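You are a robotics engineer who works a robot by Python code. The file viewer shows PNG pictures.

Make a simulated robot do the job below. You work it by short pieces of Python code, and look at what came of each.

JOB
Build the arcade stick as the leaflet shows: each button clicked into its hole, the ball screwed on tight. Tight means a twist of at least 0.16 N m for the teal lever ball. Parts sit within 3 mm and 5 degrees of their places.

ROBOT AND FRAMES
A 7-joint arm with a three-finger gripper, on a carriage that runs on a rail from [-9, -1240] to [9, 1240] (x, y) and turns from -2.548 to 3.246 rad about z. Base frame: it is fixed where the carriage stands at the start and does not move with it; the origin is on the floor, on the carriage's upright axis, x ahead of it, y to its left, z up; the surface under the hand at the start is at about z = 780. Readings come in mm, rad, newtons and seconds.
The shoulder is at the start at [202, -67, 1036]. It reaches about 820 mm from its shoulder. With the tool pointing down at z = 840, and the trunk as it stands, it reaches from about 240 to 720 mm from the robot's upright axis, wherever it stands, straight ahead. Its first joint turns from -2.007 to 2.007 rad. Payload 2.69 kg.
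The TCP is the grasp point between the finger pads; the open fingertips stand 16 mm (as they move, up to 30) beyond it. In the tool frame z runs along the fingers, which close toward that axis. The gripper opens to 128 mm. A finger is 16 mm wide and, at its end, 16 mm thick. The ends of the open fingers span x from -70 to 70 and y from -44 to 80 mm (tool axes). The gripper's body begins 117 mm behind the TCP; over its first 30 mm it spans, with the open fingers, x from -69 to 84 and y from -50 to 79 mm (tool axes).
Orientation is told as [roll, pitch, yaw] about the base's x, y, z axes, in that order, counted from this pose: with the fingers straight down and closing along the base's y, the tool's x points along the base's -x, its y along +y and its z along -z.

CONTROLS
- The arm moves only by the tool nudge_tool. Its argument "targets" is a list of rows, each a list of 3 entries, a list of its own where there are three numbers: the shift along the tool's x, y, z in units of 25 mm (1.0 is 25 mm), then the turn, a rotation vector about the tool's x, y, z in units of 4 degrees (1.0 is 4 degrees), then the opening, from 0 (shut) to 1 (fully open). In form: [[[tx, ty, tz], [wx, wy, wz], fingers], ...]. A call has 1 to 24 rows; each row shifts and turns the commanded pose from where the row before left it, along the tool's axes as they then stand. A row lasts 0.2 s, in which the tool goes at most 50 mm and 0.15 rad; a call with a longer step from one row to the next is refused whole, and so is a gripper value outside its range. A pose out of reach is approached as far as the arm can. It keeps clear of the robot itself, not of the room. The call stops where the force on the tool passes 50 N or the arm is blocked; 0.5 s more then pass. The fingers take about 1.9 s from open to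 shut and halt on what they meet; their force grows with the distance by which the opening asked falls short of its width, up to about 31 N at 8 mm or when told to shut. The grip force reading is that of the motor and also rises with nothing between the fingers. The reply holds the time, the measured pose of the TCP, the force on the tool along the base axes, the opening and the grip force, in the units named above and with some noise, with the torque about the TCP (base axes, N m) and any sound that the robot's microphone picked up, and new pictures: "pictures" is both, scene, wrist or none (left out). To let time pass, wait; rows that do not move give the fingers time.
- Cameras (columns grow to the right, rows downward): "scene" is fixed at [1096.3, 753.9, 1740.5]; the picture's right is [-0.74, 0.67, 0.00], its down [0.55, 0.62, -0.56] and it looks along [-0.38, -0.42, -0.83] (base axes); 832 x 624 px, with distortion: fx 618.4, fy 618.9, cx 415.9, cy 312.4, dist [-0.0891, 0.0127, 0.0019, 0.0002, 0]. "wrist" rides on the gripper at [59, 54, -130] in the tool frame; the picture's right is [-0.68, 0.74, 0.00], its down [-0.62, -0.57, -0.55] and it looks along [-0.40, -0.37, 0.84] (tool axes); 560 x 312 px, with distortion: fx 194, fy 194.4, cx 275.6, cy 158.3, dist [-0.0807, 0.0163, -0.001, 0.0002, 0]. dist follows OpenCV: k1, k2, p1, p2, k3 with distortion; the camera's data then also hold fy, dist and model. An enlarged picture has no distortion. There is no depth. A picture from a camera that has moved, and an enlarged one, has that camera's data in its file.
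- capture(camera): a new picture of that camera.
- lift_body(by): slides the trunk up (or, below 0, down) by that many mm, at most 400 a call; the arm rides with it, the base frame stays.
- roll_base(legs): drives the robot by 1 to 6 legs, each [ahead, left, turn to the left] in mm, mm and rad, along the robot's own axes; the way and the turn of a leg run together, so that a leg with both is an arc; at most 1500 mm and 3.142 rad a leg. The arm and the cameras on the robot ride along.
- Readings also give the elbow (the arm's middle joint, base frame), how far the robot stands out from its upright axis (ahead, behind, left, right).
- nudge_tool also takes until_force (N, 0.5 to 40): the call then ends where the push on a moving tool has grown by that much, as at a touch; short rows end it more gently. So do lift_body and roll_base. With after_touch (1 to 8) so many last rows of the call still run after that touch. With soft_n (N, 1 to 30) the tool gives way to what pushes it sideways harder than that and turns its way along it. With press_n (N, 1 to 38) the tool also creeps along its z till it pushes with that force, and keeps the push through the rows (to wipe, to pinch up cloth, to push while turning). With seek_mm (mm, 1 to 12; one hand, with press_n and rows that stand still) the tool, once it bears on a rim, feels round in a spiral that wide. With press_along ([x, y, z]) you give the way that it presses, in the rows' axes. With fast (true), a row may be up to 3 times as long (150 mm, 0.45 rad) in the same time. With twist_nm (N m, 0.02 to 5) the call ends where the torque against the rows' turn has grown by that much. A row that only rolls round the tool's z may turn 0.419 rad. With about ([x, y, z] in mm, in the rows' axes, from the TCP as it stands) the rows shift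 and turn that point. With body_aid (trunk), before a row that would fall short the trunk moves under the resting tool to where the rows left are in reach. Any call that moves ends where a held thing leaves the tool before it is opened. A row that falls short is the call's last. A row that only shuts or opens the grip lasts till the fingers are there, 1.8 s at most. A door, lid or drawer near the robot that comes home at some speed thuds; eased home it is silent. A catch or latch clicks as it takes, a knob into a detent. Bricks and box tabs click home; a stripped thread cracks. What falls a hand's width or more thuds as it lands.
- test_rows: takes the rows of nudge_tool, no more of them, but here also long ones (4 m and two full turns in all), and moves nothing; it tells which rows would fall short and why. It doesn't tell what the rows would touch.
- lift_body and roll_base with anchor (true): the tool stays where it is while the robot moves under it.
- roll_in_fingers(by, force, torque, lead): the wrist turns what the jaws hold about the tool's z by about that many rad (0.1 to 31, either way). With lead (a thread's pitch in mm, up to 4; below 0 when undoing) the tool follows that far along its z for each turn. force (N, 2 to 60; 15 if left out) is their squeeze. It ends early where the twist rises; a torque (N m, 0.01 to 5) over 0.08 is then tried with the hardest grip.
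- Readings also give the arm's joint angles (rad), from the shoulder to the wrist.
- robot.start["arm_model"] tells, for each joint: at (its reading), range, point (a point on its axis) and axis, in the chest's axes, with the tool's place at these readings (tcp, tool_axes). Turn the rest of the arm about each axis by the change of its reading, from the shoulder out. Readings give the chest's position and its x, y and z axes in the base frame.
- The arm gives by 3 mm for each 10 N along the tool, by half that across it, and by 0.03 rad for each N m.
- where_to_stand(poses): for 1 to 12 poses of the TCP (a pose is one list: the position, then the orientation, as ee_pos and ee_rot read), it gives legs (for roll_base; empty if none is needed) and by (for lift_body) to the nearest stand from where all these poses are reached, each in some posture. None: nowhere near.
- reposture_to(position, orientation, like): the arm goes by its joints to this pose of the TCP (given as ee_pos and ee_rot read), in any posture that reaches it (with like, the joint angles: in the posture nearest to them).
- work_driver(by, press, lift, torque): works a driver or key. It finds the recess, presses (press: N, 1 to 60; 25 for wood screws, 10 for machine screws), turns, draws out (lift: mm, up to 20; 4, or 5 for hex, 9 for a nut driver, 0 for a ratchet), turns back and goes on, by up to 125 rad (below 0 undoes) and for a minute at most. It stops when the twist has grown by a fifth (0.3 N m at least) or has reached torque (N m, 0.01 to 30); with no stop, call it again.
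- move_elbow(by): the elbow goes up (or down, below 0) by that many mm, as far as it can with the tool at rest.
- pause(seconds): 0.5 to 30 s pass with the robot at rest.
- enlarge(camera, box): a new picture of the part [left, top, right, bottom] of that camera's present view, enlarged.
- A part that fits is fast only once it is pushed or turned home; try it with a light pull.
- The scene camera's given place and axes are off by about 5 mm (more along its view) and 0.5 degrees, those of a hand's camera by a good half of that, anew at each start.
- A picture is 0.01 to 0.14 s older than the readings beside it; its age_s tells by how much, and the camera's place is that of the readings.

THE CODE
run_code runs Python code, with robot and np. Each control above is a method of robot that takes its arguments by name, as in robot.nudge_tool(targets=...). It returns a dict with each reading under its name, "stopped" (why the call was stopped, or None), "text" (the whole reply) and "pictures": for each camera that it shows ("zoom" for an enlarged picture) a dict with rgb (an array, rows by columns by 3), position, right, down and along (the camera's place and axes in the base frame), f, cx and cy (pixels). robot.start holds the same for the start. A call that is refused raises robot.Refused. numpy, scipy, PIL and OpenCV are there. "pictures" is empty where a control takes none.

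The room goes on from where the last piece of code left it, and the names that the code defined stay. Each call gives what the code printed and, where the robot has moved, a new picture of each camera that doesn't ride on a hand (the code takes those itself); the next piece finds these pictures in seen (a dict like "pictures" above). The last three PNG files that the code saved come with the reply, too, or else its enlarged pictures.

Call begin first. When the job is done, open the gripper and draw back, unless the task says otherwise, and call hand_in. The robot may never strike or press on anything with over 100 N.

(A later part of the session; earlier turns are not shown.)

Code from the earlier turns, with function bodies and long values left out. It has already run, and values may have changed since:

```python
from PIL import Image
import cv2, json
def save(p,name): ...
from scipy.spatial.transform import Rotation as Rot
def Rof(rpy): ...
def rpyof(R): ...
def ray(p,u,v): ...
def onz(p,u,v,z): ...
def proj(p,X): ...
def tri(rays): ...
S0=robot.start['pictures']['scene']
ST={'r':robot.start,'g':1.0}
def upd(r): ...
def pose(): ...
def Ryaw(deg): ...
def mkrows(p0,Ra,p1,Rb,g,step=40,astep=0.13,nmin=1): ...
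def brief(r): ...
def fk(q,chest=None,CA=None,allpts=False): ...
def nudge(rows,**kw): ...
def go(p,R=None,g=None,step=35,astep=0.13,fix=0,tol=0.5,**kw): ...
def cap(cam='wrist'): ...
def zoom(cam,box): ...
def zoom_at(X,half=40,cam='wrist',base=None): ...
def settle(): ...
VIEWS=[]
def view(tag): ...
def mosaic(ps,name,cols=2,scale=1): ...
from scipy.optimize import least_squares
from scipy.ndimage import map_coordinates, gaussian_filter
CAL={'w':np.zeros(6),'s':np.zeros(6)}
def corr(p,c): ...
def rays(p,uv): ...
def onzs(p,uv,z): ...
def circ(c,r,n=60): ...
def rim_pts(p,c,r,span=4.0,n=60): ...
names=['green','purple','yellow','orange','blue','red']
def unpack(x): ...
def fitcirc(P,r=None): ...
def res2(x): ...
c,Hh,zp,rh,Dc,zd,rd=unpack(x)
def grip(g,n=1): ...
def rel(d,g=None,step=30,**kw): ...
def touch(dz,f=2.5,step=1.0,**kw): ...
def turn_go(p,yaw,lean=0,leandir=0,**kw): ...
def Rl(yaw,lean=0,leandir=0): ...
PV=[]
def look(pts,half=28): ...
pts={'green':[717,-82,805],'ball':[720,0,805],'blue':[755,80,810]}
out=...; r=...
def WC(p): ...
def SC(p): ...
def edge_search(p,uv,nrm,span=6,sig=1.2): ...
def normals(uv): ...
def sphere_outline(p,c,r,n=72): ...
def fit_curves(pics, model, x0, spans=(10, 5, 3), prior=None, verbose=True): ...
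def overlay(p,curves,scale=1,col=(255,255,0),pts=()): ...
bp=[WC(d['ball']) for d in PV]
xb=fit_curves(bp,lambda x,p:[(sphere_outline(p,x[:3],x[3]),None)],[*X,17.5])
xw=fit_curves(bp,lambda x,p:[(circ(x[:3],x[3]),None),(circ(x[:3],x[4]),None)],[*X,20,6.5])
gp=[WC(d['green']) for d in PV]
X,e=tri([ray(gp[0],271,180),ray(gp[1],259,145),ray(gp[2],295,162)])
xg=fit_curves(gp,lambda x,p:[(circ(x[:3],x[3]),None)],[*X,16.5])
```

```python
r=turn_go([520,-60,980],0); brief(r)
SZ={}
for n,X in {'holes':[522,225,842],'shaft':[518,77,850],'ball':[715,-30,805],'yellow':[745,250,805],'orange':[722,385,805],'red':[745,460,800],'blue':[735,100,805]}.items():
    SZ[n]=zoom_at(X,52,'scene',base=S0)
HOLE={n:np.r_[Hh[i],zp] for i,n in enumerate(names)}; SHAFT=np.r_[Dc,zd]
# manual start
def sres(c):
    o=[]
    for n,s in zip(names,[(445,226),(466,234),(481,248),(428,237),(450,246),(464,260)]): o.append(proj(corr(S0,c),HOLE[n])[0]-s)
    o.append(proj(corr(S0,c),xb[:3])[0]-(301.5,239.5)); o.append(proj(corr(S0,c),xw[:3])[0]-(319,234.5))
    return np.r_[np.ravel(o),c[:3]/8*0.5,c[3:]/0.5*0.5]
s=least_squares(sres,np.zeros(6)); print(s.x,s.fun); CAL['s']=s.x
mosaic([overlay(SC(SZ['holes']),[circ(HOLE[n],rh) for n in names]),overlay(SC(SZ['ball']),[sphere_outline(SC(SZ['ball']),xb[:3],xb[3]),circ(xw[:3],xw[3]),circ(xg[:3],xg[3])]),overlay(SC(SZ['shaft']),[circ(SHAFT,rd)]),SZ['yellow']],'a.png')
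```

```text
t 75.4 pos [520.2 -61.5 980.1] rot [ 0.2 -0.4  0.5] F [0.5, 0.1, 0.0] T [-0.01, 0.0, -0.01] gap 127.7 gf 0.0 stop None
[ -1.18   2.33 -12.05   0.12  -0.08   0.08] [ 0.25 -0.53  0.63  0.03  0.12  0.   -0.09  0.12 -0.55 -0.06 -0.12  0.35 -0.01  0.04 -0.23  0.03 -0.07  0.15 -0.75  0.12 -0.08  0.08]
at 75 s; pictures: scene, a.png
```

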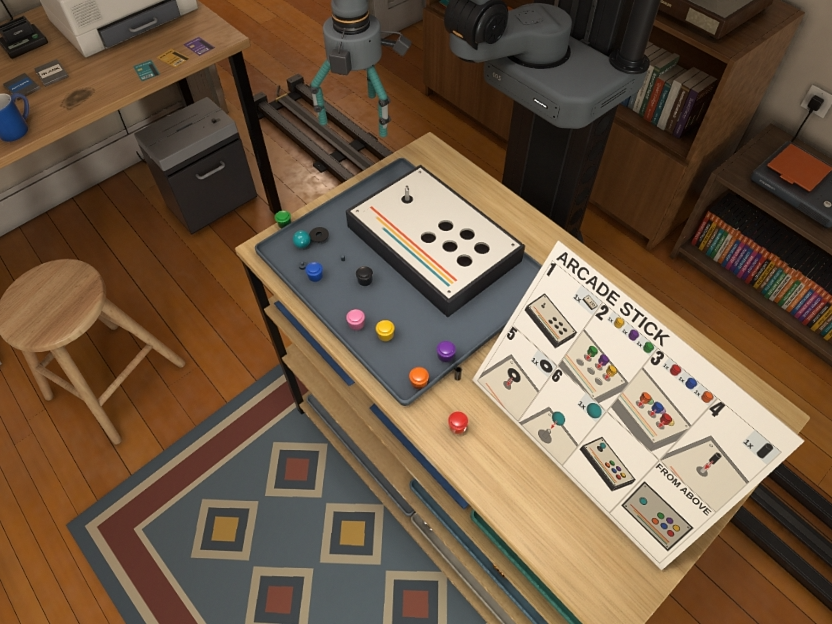

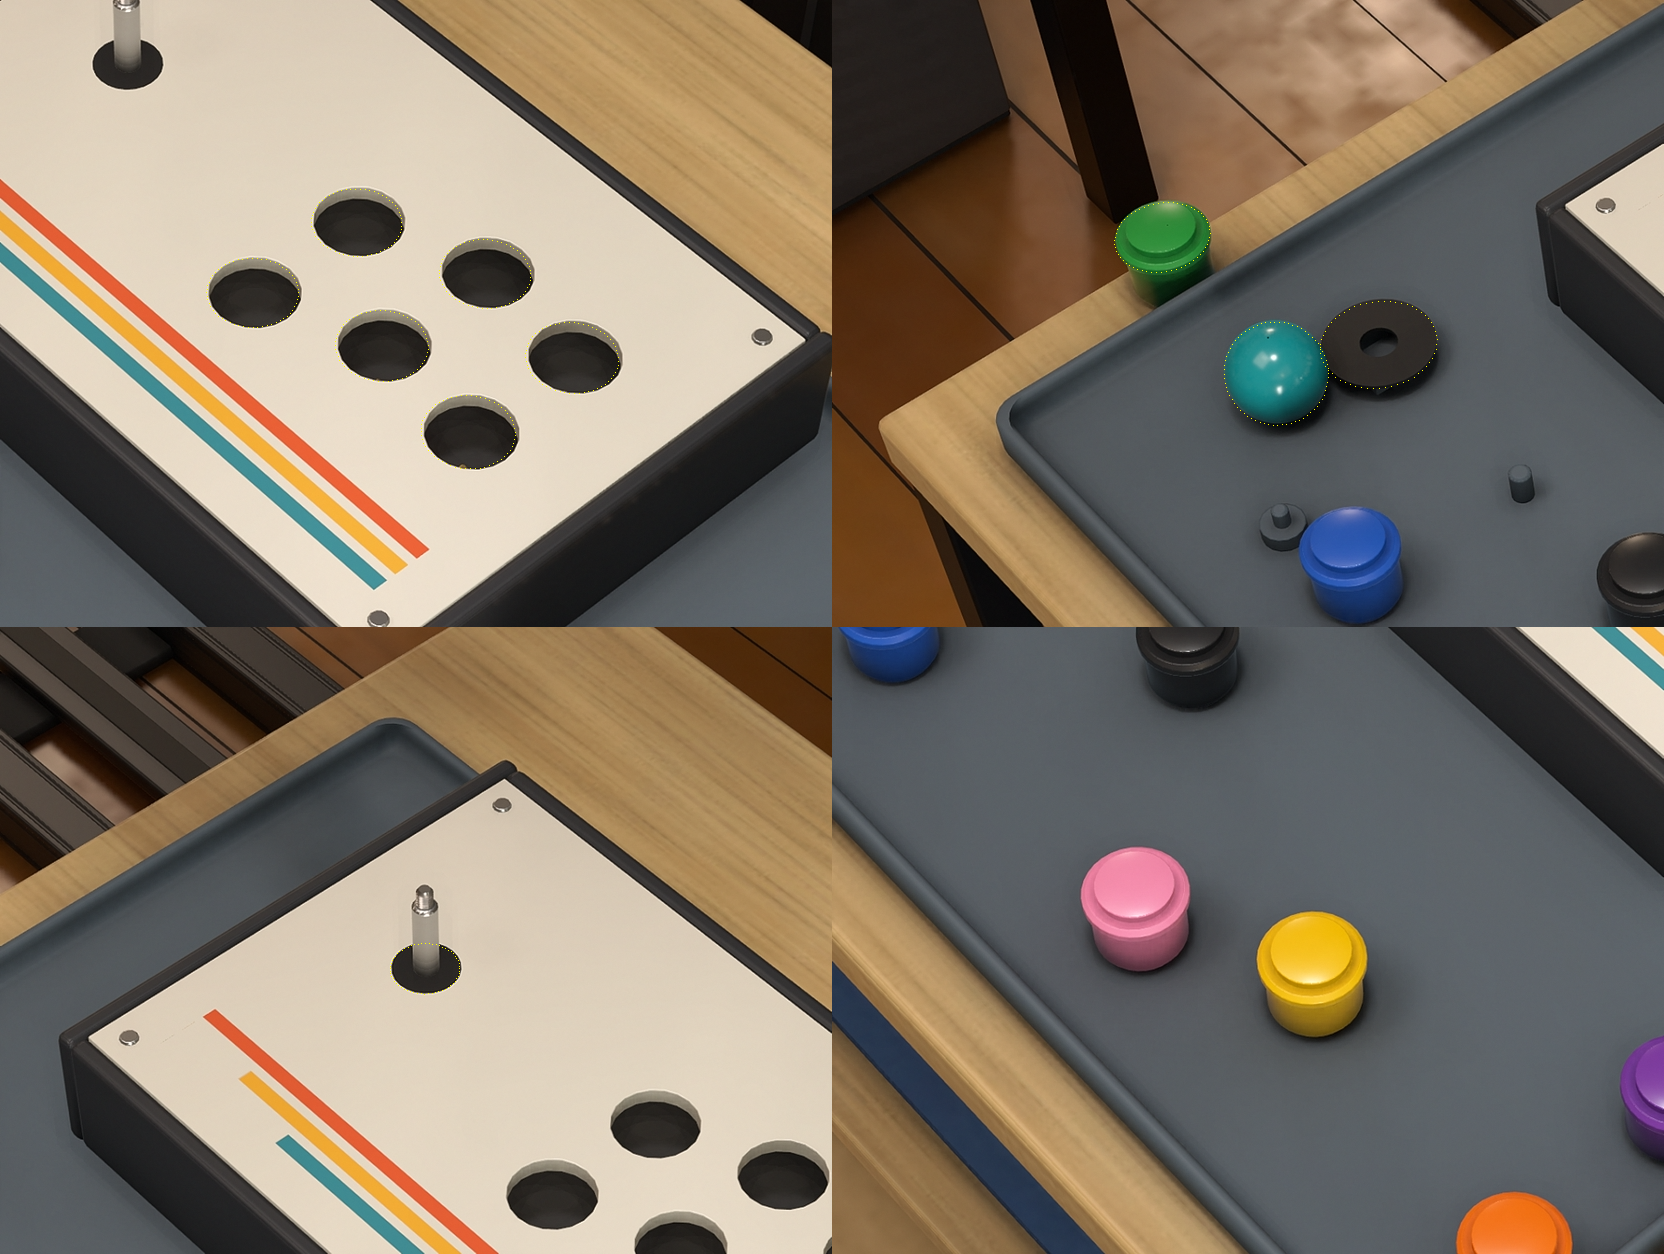

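```python
def crop(p,X,half,scale):
    u,v=proj(p,np.array(X,float))[0]; l=int(u-half);t=int(v-half)
    M=np.array([[scale,0,-l*scale+(scale-1)/2],[0,scale,-t*scale+(scale-1)/2]],float)
    q=dict(p); q['rgb']=cv2.warpAffine(np.asarray(p['rgb']).astype(np.uint8),M,(2*half*scale,2*half*scale),flags=cv2.INTER_CUBIC)
    q['f']=p['f']*scale; q['fy']=p.get('fy',p['f'])*scale; q['cx']=p['cx']*scale+M[0,2]; q['cy']=p['cy']*scale+M[1,2]
    return q
py=SC(SZ['yellow'])
X=onz(py,480,335,811); print(X)
q=crop(py,X-[0,0,6],80,5)
pr=SC(SZ['red']); Xr=onz(pr,*proj(pr,onz(SC(S0),458,420,805))[0],805); print(Xr)
q2=crop(pr,Xr-[0,0,6],80,5)
mosaic([q,q2],'a.png')
mosaic([SZ['orange'],SZ['red']],'b.png')
```

```text
[741.51 270.39 811.  ]
[765.8  485.34 805.  ]
at 75 s; pictures: a.png, b.png
```

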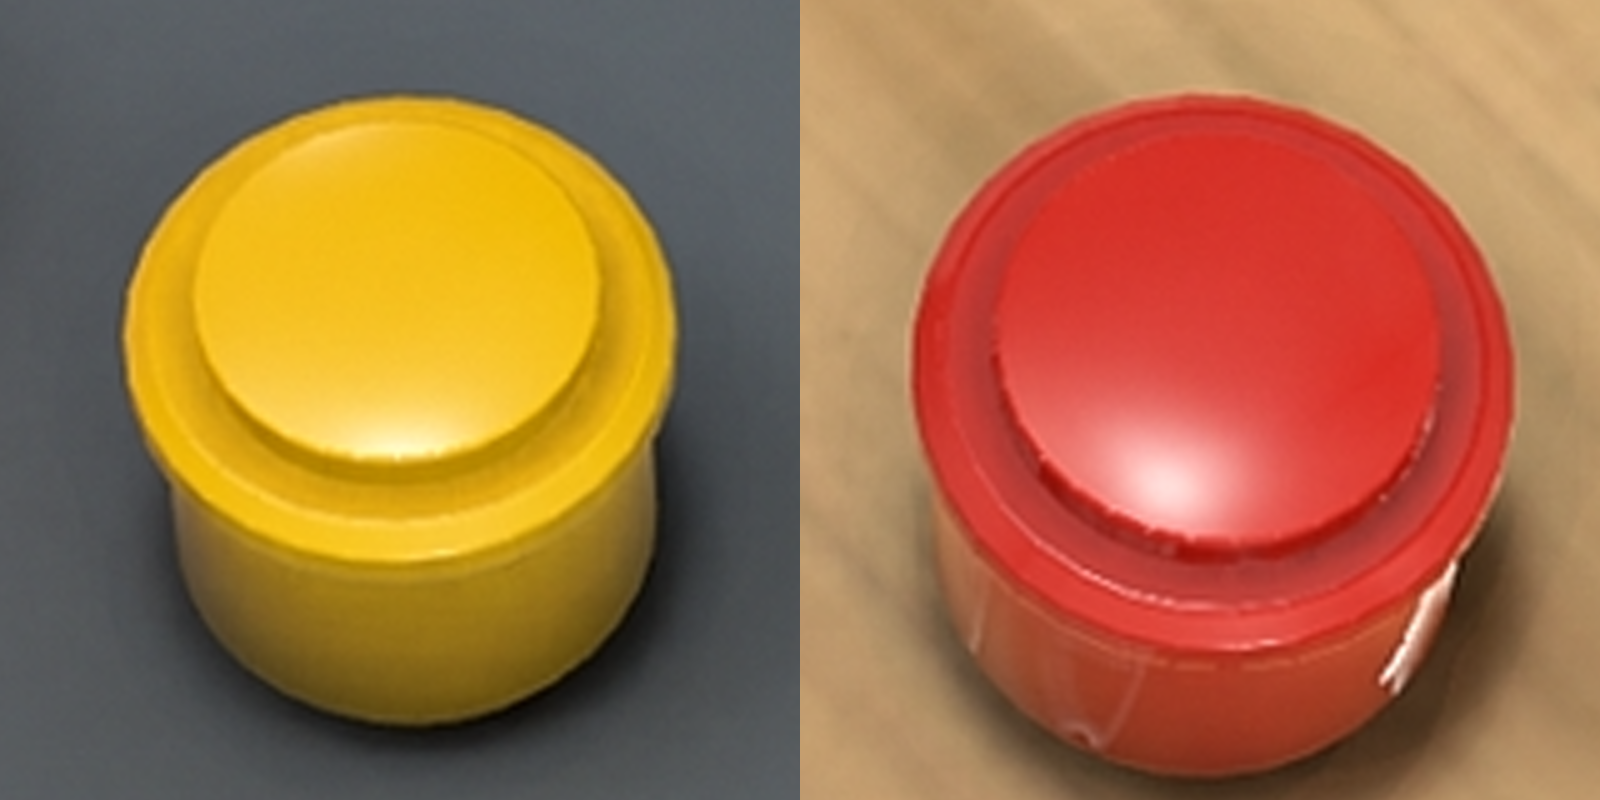

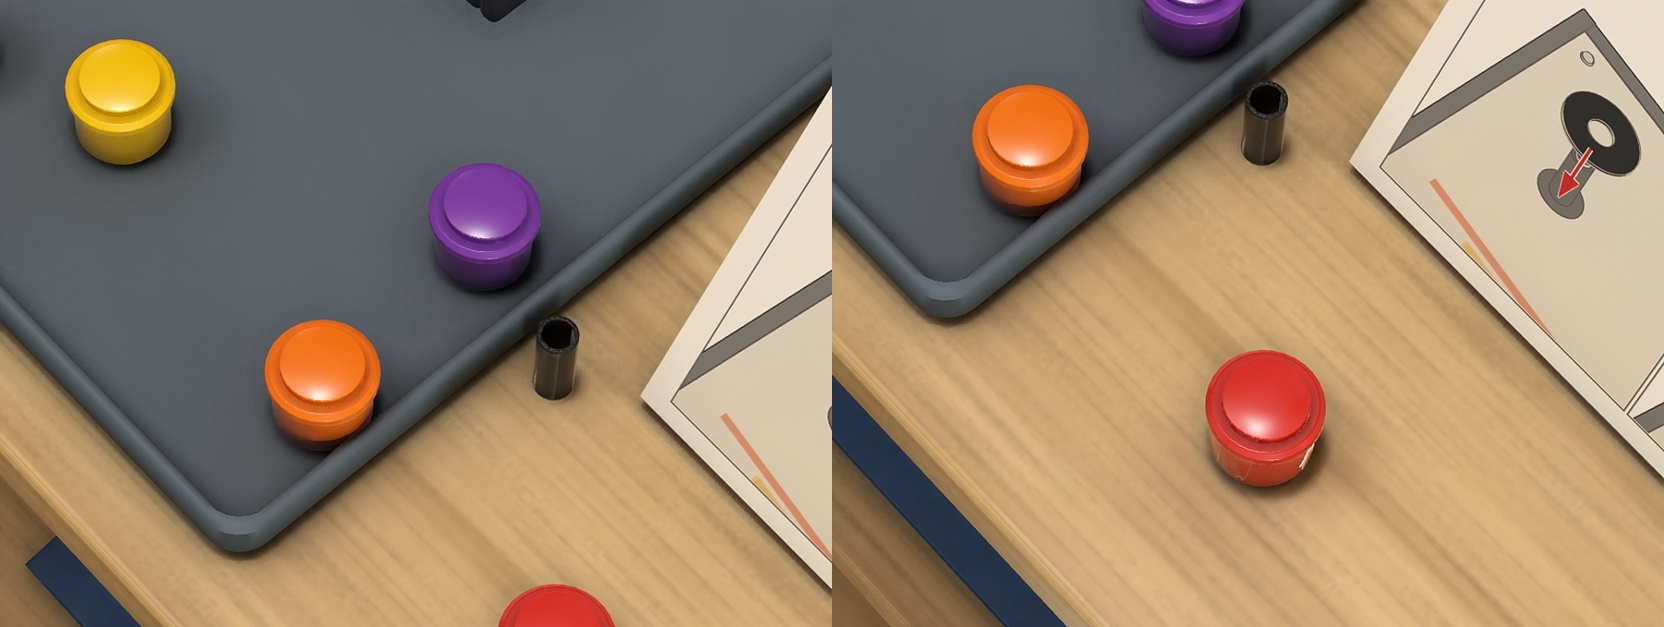

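```python
BTN={}
def fit_rim(p,X,z=None,r=16.65,spans=(8,4,3),verbose=True):
    z=X[2] if z is None else z
    x=fit_curves([p],lambda x,p:[(circ([x[0],x[1],z],r,90),None)],X[:2],spans,verbose=verbose); return np.r_[x,z]
for n,key,uv,z in [('yellow','yellow',(480,335),810),('pink','yellow',(303,269),810),('purple','orange',(484,212),810),('orange','orange',(322,371),810),('red','red',(433,406),805),('blue','ball',(518,551),810)]:
    p=SC(SZ[key]); BTN[n]=fit_rim(p,onz(p,*uv,z)); print(n,BTN[n])
BTN['green']=xg[:3].copy()
r=upd(robot.roll_base(legs=[[1.8,250,0]])); print(r['text'])
```

```text
fit [740.09 268.41] n 90 med px 0.24
yellow [740.09 268.41 810.  ]
fit [764.91 213.89] n 90 med px 0.01
pink [764.91 213.89 810.  ]
fit [688.39 374.52] n 90 med px 0.21
purple [688.39 374.52 810.  ]
fit [760.03 382.12] n 90 med px 0.24
orange [760.03 382.12 810.  ]
fit [766.28 485.94] n 90 med px 0.26
red [766.28 485.94 805.  ]
fit [754.83  71.87] n 90 med px 0.22
blue [754.83  71.87 810.  ]
t: 77.6
ee_pos: [522.8, 188.7, 980.5]
ee_rot: [0.002, -0.004, 0.007]
ft_force: [0.2, -0.3, -0.9]
ft_torque: [-0.03, -0.02, 0.0]
finger_gap: 127.7
grip_force: 0.1
joint angles: [0.37, -0.356, 0.187, 1.84, -0.363, 1.309, -0.387]
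elbow: [295.7, 190.2, 1331.1]
trunk travel left (down, up): [-673.0, 317.0]
robot x, y, heading: [-1.2, 249.2, 0.007]
stands out: [600.0, 219.0, 1203.0, 1699.0]
chest position: [1.8, 247.1, 1055.2]
chest axes: [[1.0, 0.0032, 0.0003], [-0.0032, 1.0, 0.0002], [-0.0003, -0.0002, 1.0]]
at 78 s; pictures: scene
```

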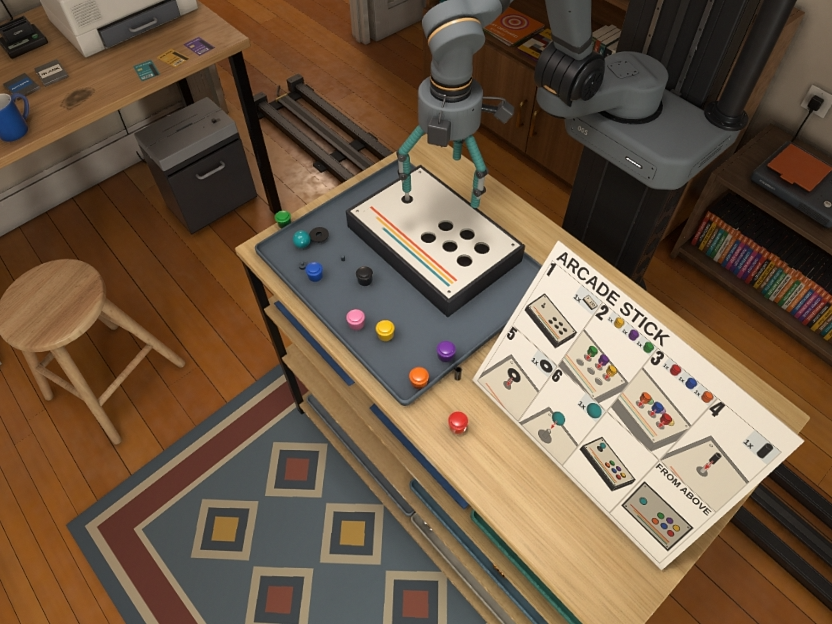

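```python
pts={'yellow':BTN['yellow'],'purple':BTN['purple'],'orange':BTN['orange'],'red':BTN['red'],'sleeve':[701,418,797]}
out=[];i0=len(PV)
for p,yaw in [([680,270,920],0),([690,290,900],90),([690,290,900],170)]:
    r=turn_go(p,yaw); brief(r); print(r['joint angles']); d=look(pts,26); out+= [d['full'],d['yellow'],d['sleeve']]
mosaic(out,'a.png',3)
mosaic([PV[-1]['full'],PV[-2]['full'],VIEWS[2]['full'],VIEWS[3]['full']],'b.png',2,1.5)
```

```text
t 79.3 pos [677.7 270.9 920.8] rot [-0.2  0.3 -0.2] F [-0.7, 0.0, -0.4] T [0.01, -0.01, 0.01] gap 127.7 gf 0.0 stop None
[0.129, -0.22, 0.801, 1.045, -0.459, 1.548, -0.356]
t 82.9 pos [691.1 289.  899. ] rot [-0.1 -0.3 90.1] F [-0.2, -0.4, 0.4] T [0.0, -0.03, 0.02] gap 127.7 gf 0.0 stop None
[0.19, -0.33, 0.892, 0.953, -0.447, 1.539, -1.881]
t 85.8 pos [689.1 291.  899.9] rot [  0.1   0.1 155.8] F [-0.1, -0.5, 0.1] T [-0.03, 0.01, 0.02] gap 127.7 gf 0.0 stop None
[0.29, -0.469, 0.927, 0.883, -0.476, 1.592, -3.007]
at 86 s; pictures: scene, a.png, b.png
```

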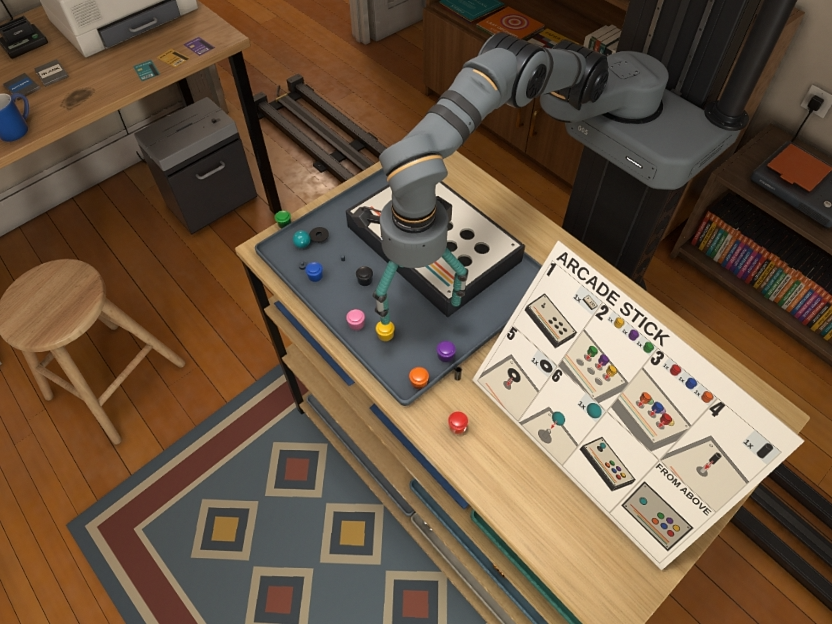

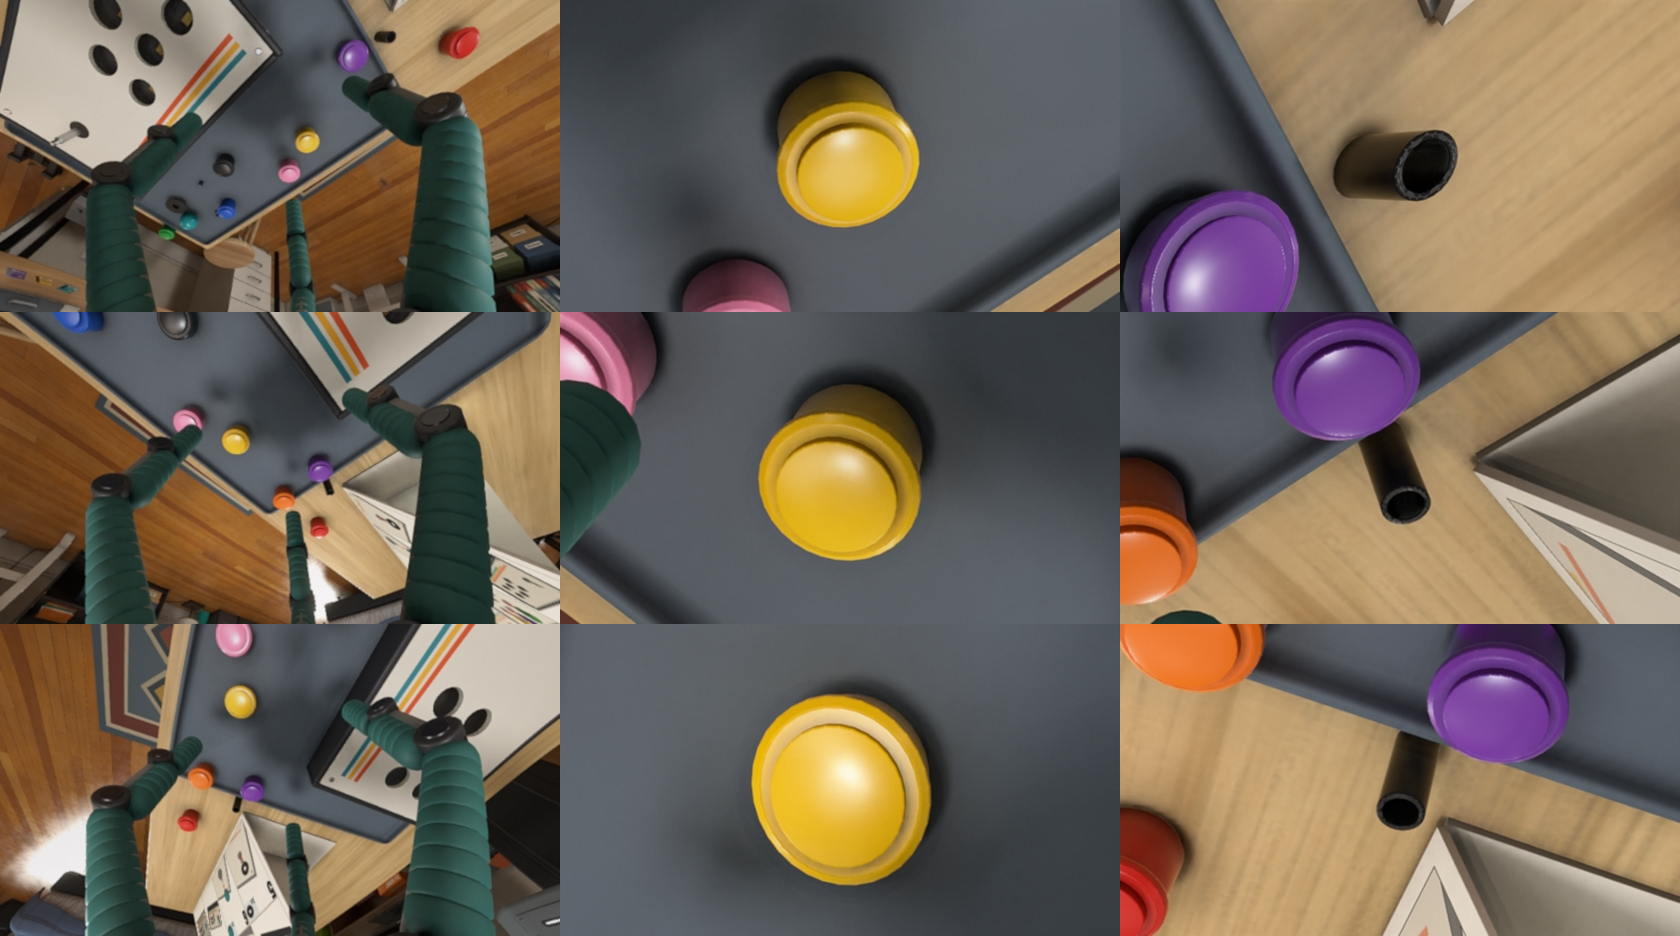

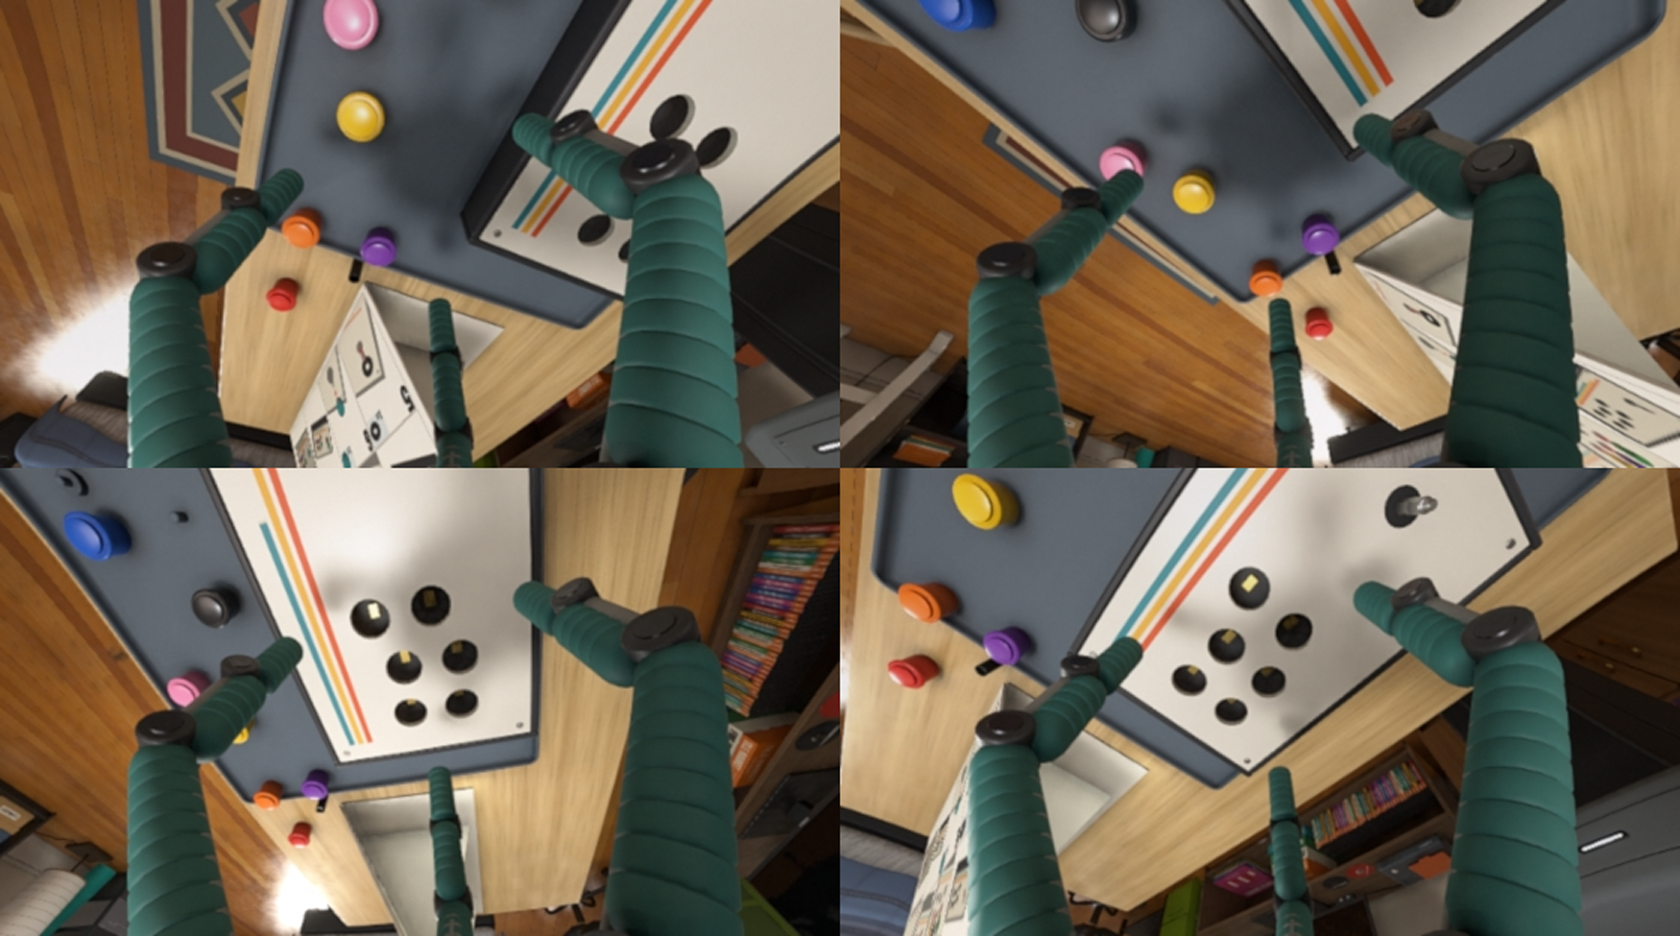

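```python
for n in ['yellow','purple','orange','red']:
    ps=[WC(d[n]) for d in PV[i0:]]
    if n=='orange': ps=ps[1:]
    print(n,'scene',BTN[n]); 
    xx=fit_curves(ps,lambda x,p:[(circ(x[:3],16.65,90),None)],BTN[n],(14,8,4))
    for p in ps: fit_rim(p,xx,spans=(10,6,3))
    BTN[n+'_w']=xx
ps=[WC(d['sleeve']) for d in PV[i0:]]; ss=SC(SZ['orange'])
print('sleeve top',tri([ray(ps[0],306,165),ray(ps[1],285,191),ray(ps[2],281,186),ray(ss,557,334)]))
print('leaf corner',tri([ray(ps[0],320,24),ray(ps[1],356,156),ray(ps[2],318,202),ray(ss,641,397)]))
f1=WC(PV[-1]['full']);f2=WC(VIEWS[2]['full']);f3=WC(VIEWS[3]['full']);f4=WC(PV[-2]['full'])
print('back corner',tri([ray(f1,502/1.5,330/1.5),ray(f2,472/1.5,(789-468)/1.5),ray(f3,(1147-840)/1.5,(770-468)/1.5)]))
BL=onz(SC(S0),475,380,785);BR=onz(SC(S0),663,570,785)
e=(BR-BL)/np.linalg.norm(BR-BL);print(BL,BR,e)
# top corners: lie on the plane spanned by the left edge seen from the wrist
o,d1=ray(f1,365/1.5,287/1.5);_,d2=ray(f1,432/1.5,430/1.5);n_=np.cross(d1,d2)
oo,dd=ray(SC(S0),557,241);t=((o-oo)@n_)/(dd@n_);print('TL',oo+t*dd)
o,d1=ray(f4,(1355-840)/1.5,262/1.5);_,d2=ray(f4,(1675-840)/1.5,400/1.5);n_=np.cross(d1,d2)
t=((o-oo)@n_)/(dd@n_);TL=oo+t*dd;print('TL',TL)
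oo,dd=ray(SC(S0),803,440);print('TR',oo+dd*(TL[2]-oo[2])/dd[2])
```

```text
yellow scene [740.09 268.41 810.  ]
fit [742.05 270.01 814.1 ] n 244 med px 0.78
fit [741.72 269.95] n 90 med px 0.5
fit [742.26 270.06] n 90 med px 0.25
fit [741.84 270.38] n 60 med px 1.17
purple scene [688.39 374.52 810.  ]
fit [690.55 374.84 815.42] n 263 med px 0.85
fit [690.44 374.92] n 90 med px 1.07
fit [690.8  374.98] n 90 med px 0.46
fit [689.03 373.07] n 90 med px 0.99
orange scene [760.03 382.12 810.  ]
fit [759.44 379.36 817.24] n 180 med px 1.57
fit [760.53 380.98] n 90 med px 0.84
fit [758.98 379.03] n 90 med px 1.18
red scene [766.28 485.94 805.  ]
fit [765.63 482.74 807.33] n 269 med px 1.7
fit [765.67 482.84] n 90 med px 1.03
fit [766.95 484.64] n 90 med px 0.76
fit [764.78 482.19] n 90 med px 0.86
sleeve top (array([701.55, 418.23, 809.89]), [0.927176498804355, 0.8889768149071507, 1.7748216785157833, 0.5837306472469953])
leaf corner (array([687.67, 441.12, 785.98]), [1.1299769777434814, 0.9658562085495723, 1.5439644308078806, 0.695824069769535])
back corner (array([497.99, 448.31, 785.65]), [0.4796266153373737, 0.1329894186752597, 0.47994261989123915])
[683.36 444.66 785.  ] [700.83 864.31 785.  ] [0.04 1.   0.  ]
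TL [ 539.8   446.86 1047.48]
TL [ 541.76  447.95 1049.92]
TR [ 555.41  866.19 1049.92]
at 86 s; pictures: none, as the robot has not moved
```

```python
ST['yaw']=156
r=turn_go([670,270,905],30); brief(r)
r=go([670,270,905],Ryaw(30),g=0.42); brief(r)
C=np.array([742,270.1,813.5])
for lean in (2,3,4,5):
    R=Rl(30,lean,0); p0,Ra=pose(); P=C-20*R[:,2]
    rows=mkrows(p0,Ra,P+[0,0,35],R,0.42,50)+mkrows(P+[0,0,35],R,P,R,0.42,50)
    print(lean,robot.test_rows(targets=rows)['text'])
```

```text
t 90.7 pos [671.9 268.6 905.7] rot [ 0.2 -0.3 29.8] F [1.0, 0.3, 0.1] T [-0.01, -0.01, 0.04] gap 127.7 gf 0.0 stop None
t 91.8 pos [668.9 270.3 905. ] rot [ 0.   0.4 30.3] F [-0.7, -1.0, -0.5] T [-0.02, 0.03, 0.01] gap 52.5 gf 0.1 stop None
2 every row is in reach
3 every row is in reach
4 every row is in reach
5 every row is in reach
at 92 s; pictures: scene
```

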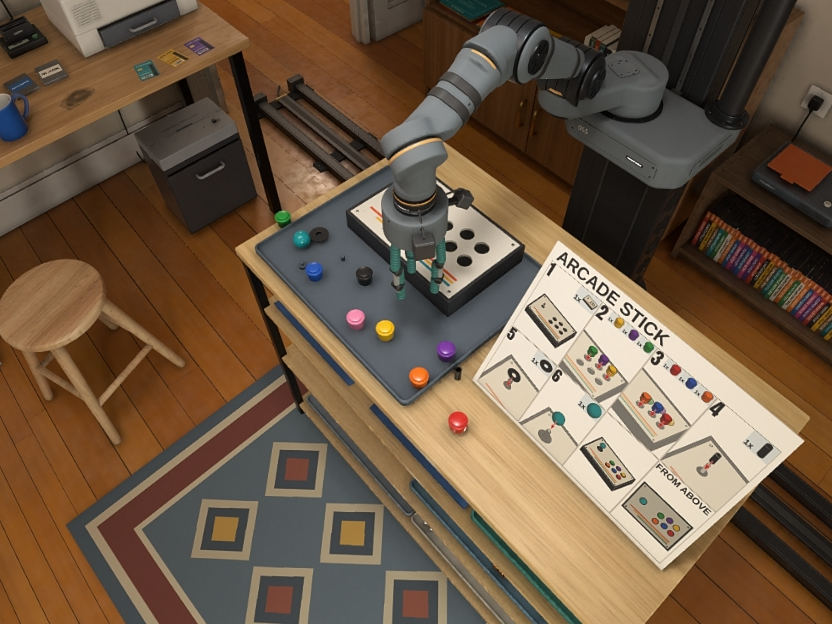

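```python
def intool(X):
    p,R=pose(); return R.T@(np.array(X)-p)
def see_rim(X,half=34,show=None):
    settle(); w=WC(cap()); z=WC(zoom_at(X,half,base=w))
    x=fit_rim(z,np.array(X,float),spans=(14,8,4))
    if show: Image.fromarray(overlay(z,[circ(x,16.65)],2)).save(show)
    return x,z
R=Rl(30,3,0); P=C-20*R[:,2]
r=go(P+[0,0,55],R); r=go(P+[0,0,25],R,step=10); ST['lean']=(3,0); brief(r); print(r['joint angles'],r['chest position'])
x_,z=see_rim(C,show='a.png'); print(x_,intool(x_))
x3=fit_curves([z],lambda x,p:[(circ(x[:3],16.65,90),None)],x_,(5,3)); 
```

```text
t 94.3 pos [741.  270.2 858.3] rot [-1.8 -2.6 30.4] F [-0.8, -0.3, -0.6] T [-0.01, -0.01, -0.02] gap 53.1 gf 0.0 stop None
[0.157, -0.246, 1.134, 0.63, -0.476, 1.576, -0.902] [1.9, 248.1, 1058.0]
fit [742.34 268.65] n 90 med px 0.28
[742.34 268.65 813.5 ] [ 1.61 -0.63 44.92]
fit [742.63 268.6  812.97] n 90 med px 0.23
at 95 s; pictures: scene, a.png
```

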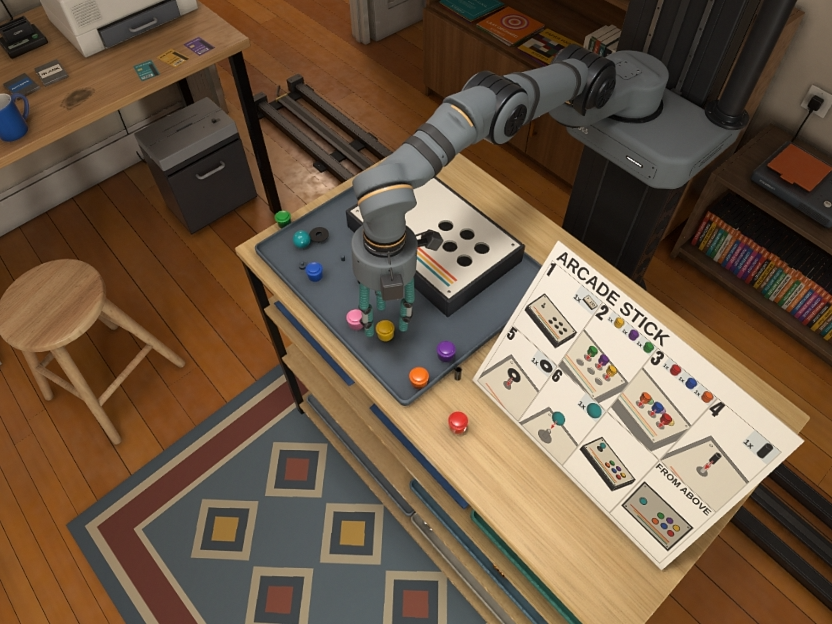

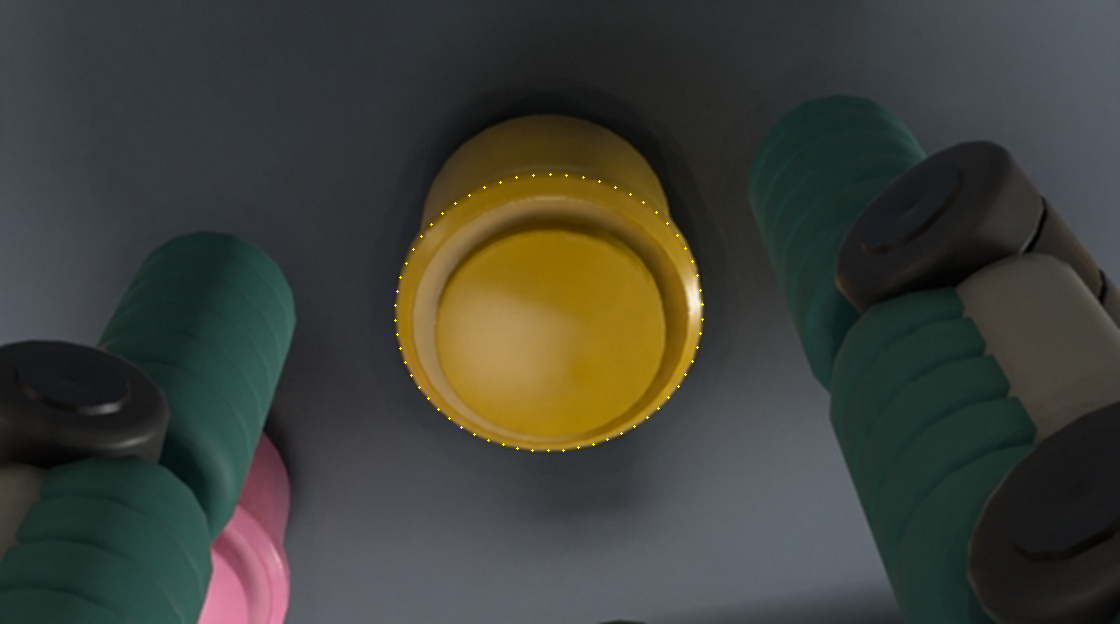

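```python
def guarded(P,R,step=5,f=4,g=None):
    p0,Ra=pose(); rows=mkrows(p0,Ra,P,R,ST['g'] if g is None else g,step)
    for i in range(0,len(rows),24):
        r=nudge(rows[i:i+24],until_force=f)
        if r['stopped']: break
    return r
C=np.array([742.4,268.8,813.3]); P=C-20*R[:,2]
r=guarded(P,R); brief(r)
x_,z0=see_rim(C,show='a.png'); print(x_,intool(x_))
```

```text
t 96.4 pos [741.5 268.7 832.4] rot [-1.8 -2.6 29.9] F [0.7, -1.2, 0.6] T [-0.01, -0.04, 0.03] gap 53.1 gf 0.0 stop None
fit [742.69 268.64] n 90 med px 0.21
[742.69 268.64 813.3 ] [-0.19  0.05 19.24]
at 97 s; pictures: scene, a.png
```

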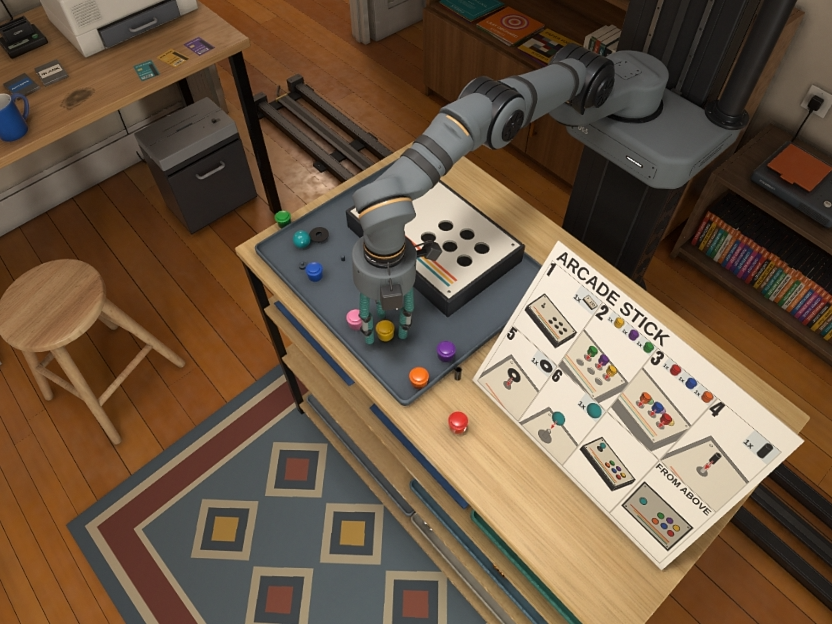

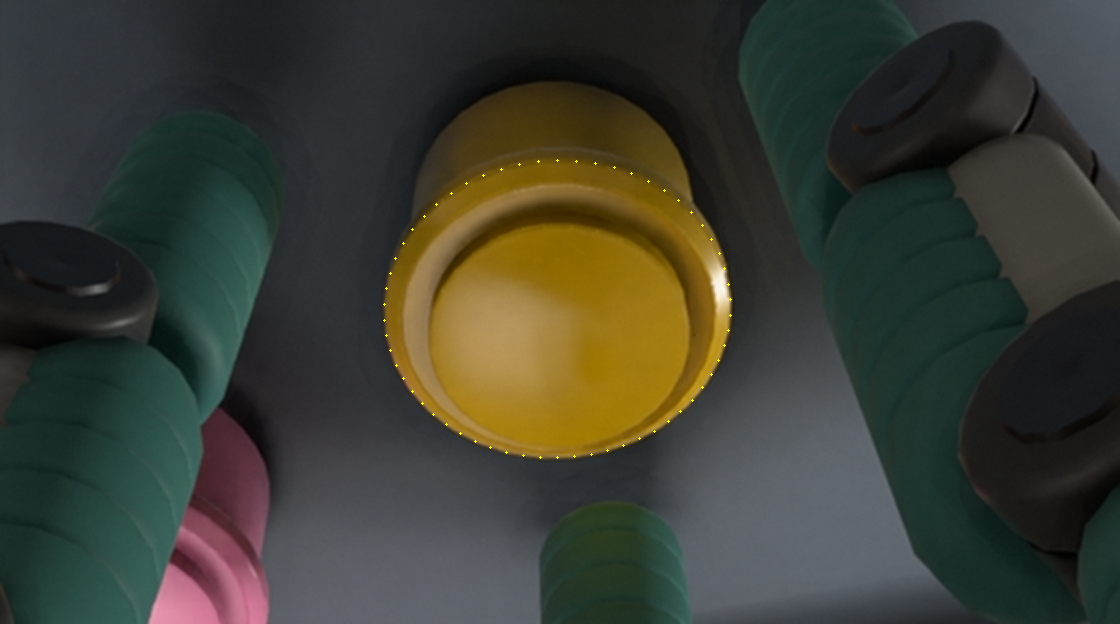

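```python
def circ3(c,n,r,N=90,ref=None):
    n=np.array(n,float);n/=np.linalg.norm(n)
    a=np.array([1.,0,0]) if ref is None else np.array(ref,float); a=a-n*(a@n);a/=np.linalg.norm(a);b=np.cross(n,a)
    t=np.linspace(0,2*np.pi,N,endpoint=False); return np.array(c)+r*(np.outer(np.cos(t),a)+np.outer(np.sin(t),b))
def near_mask(N,deg):
    t=np.linspace(0,360,N,endpoint=False); return np.minimum(t,360-t)<=deg
BM=dict(rb=14.7,hb=21.,rp=12.2,hp=4.)
def btn_curves(c,n,p,m=None):
    m=m or BM; n=np.array(n,float)/np.linalg.norm(n); ref=np.array(p['position'])-c
    return [(circ3(c,n,16.65,90,ref),None),(circ3(c-n*m['hb'],n,m['rb'],90,ref),near_mask(90,66)),(circ3(c+n*m['hp'],n,m['rp'],90,ref),None)]
def mdl(x,p): return btn_curves(x[:3],[0,0,1],p,dict(rb=x[3],hb=x[4],rp=x[5],hp=x[6]))
xm=fit_curves([z0,z],mdl,[*x_,14.7,21,12.2,4],(8,4,3)); 
xm=fit_curves([z0],mdl,xm,(4,3)); BM=dict(rb=xm[3],hb=xm[4],rp=xm[5],hp=xm[6])
im0=overlay(z0,[c for c,m in mdl(xm,z0)],2)
r=grip(0.31); r=grip(0.21); brief(r); brief(settle())
def btn_pose(p,c0,n0=(0,0,1),spans=(8,4,3),verbose=True):
    x=fit_curves([p],lambda x,p:btn_curves(x[:3],[x[3]/100,x[4]/100,1],p),[*c0,n0[0]/n0[2]*100,n0[1]/n0[2]*100],spans,verbose=False)
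    n=np.array([x[3]/100,x[4]/100,1]);n/=np.linalg.norm(n)
    if verbose: print('rim',x[:3],'tilt deg',np.degrees(n[:2]),'in tool',intool(x[:3]),'axis in tool deg',np.degrees((pose()[1].T@-n)[:2]))
    return x[:3],n
btn_pose(z0,x_)
z1=WC(zoom_at(C,34,base=WC(cap()))); c1,n1=btn_pose(z1,x_)
mosaic([im0,overlay(z1,[c for c,m in btn_curves(c1,n1,z1)],2)],'a.png',1)
```

```text
fit [742.37 268.7  813.66  14.72  21.55  13.1    5.77] n 426 med px 0.5
fit [742.39 268.71 813.75  14.68  21.67  13.05   5.58] n 212 med px 0.32
t 98.2 pos [741.5 268.4 832.6] rot [-1.3 -2.5 29.9] F [0.9, -0.2, 0.5] T [-0.03, 0.01, -0.01] gap 32.3 gf 18.0 stop None
t 98.7 pos [741.5 268.4 832.6] rot [-1.3 -2.5 29.9] F [0.2, 0.5, 1.1] T [0.03, -0.01, 0.01] gap 32.3 gf 17.5 stop None
rim [742.39 268.74 813.76] tilt deg [0.06 0.22] in tool [-0.13  0.29 18.87] axis in tool deg [2.62 1.16]
rim [742.9  269.25 813.84] tilt deg [0.06 0.54] in tool [-0.83  0.47 18.8 ] axis in tool deg [2.78 0.88]
at 99 s; pictures: scene, a.png
```

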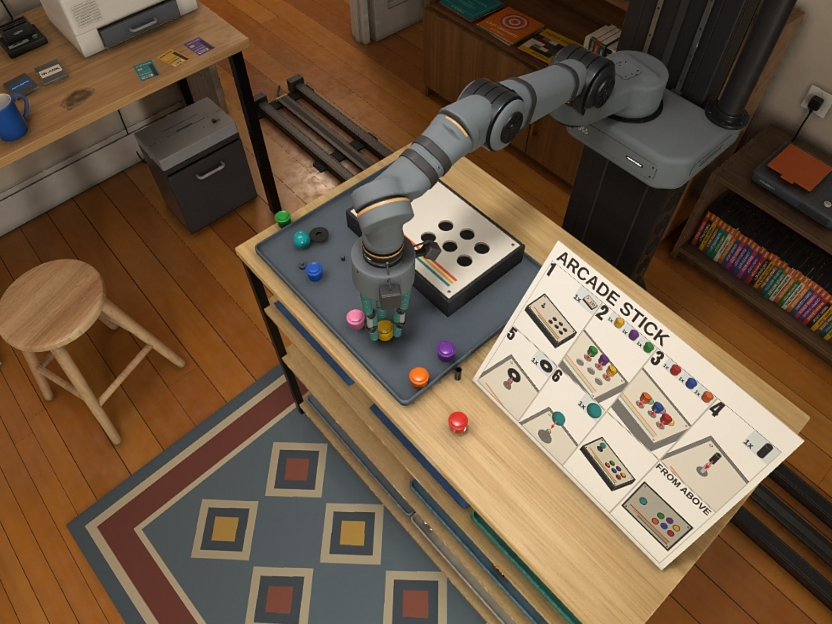

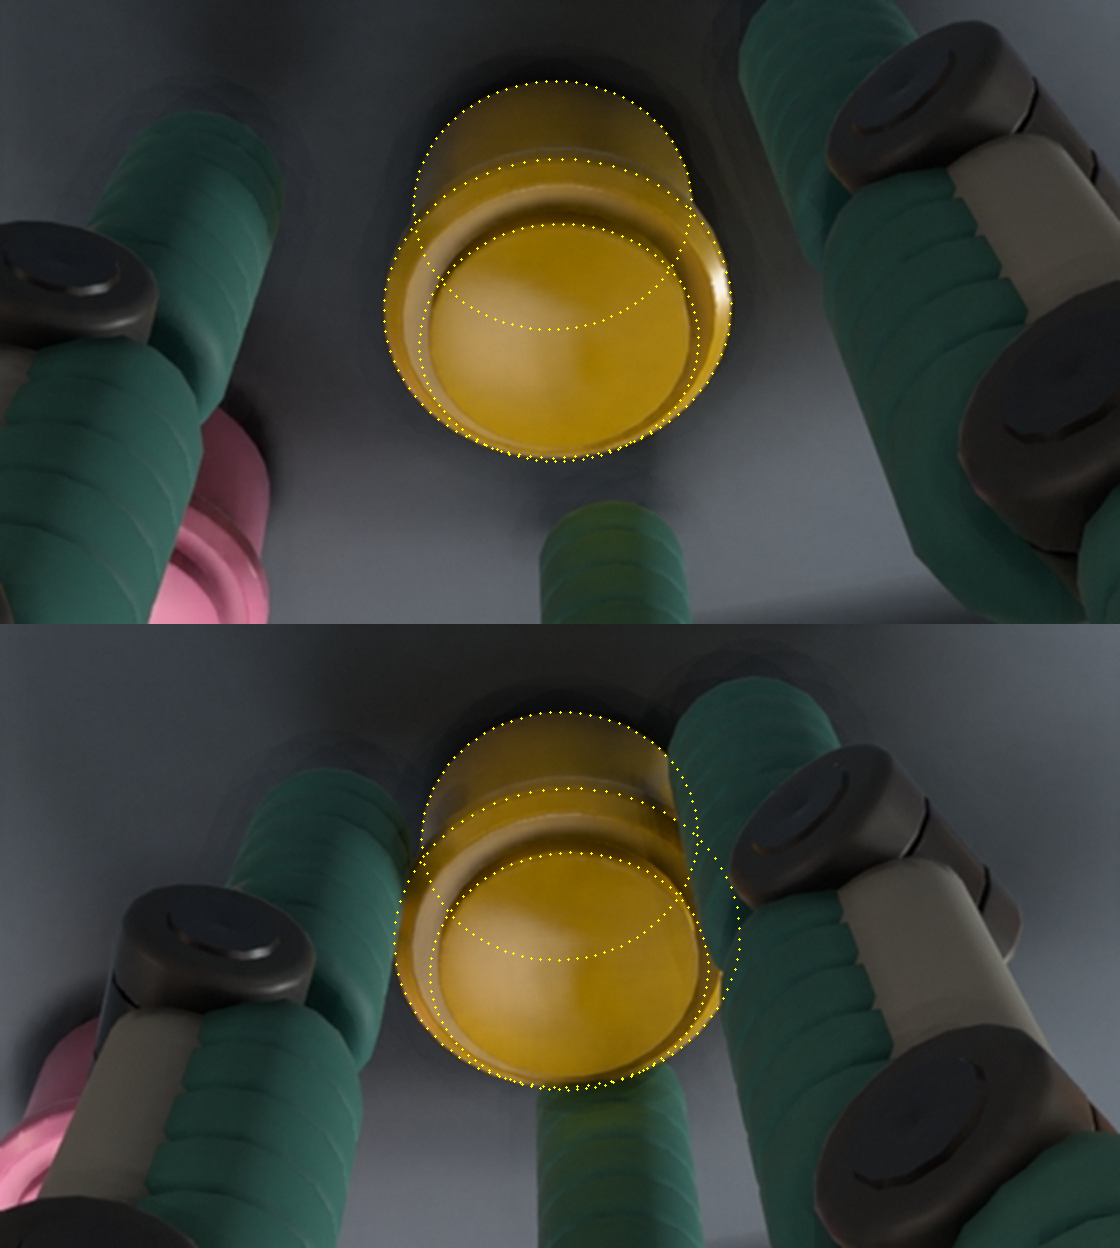

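```python
def btn_curves(c,n,p,m=None):
    m=m or BM; n=np.array(n,float)/np.linalg.norm(n); ref=np.array(p['position'])-c
    return [(circ3(c,n,16.65,90,ref),None),(circ3(c-n*m['hb'],n,m['rb'],90,ref),near_mask(90,66)),(circ3(c+n*m['hp'],n,m['rp'],90,ref),near_mask(90,120))]
xm=fit_curves([z0],mdl,[*xm[:5],12.2,4.0],(4,3)); BM=dict(rb=xm[3],hb=xm[4],rp=xm[5],hp=xm[6])
c1,n1=btn_pose(z1,c1)
HELD=dict(c=intool(c1),n=pose()[1].T@n1)
def held_world():
    p,R=pose(); return p+R@HELD['c'],R@HELD['n']
def remeasure(show=None):
    settle(); c,n=held_world(); w=WC(cap()); z=WC(zoom_at(c-n*12,34,base=w)); c,n=btn_pose(z,c,n)
    HELD.update(c=intool(c),n=pose()[1].T@n)
    return z,c,n
def upright(R):
    n=R@HELD['n']; v=np.cross(n,[0,0,1]); return Rot.from_rotvec(v).as_matrix()@R
def place_pose(rim,R):
    R=upright(R); return np.array(rim)-R@HELD['c'],R
r=rel([-2,0,30],step=10); brief(r)
r=go([680,269,915]); brief(r)
Hc=HOLE['yellow']
P,R=place_pose(Hc+[0,0,BM['hb']+30],pose()[1]); r=go(P,R); brief(r); print(r['joint angles'])
z,c,n=remeasure()
w=WC(cap()); zz=WC(zoom_at(Hc+[0,0,15],45,base=w))
Image.fromarray(overlay(zz,[a for a,m in btn_curves(c,n,zz)]+[circ(HOLE[k],rh) for k in names],2)).save('a.png')
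```

```text
fit [742.41 268.7  813.71  14.68  21.7   12.35   4.17] n 184 med px 0.23
rim [742.86 269.19 813.89] tilt deg [-0.08  0.32] in tool [-0.77  0.44 18.76] axis in tool deg [2.55 1.  ]
t 100.0 pos [737.1 269.  861.9] rot [-1.3 -2.5 29.9] F [-0.7, 0.4, 0.4] T [0.03, -0.04, 0.01] gap 32.3 gf 16.9 stop None
t 101.2 pos [682.  268.1 916.6] rot [-1.3 -2.5 29.9] F [-0.9, -0.2, 0.6] T [0.04, -0.07, 0.01] gap 32.3 gf 17.6 stop None
t 103.0 pos [496.8 266.2 909.6] rot [-1.  -2.5 29.8] F [0.3, 0.2, 0.3] T [0.01, -0.01, 0.05] gap 32.3 gf 18.1 stop None
[0.7, -1.066, 0.33, 1.976, -0.258, 0.92, -0.384]
rim [497.58 267.88 890.87] tilt deg [ 0.01 -0.21] in tool [-0.18  1.29 19.24] axis in tool deg [2.65 1.16]
at 103 s; pictures: scene, a.png
```

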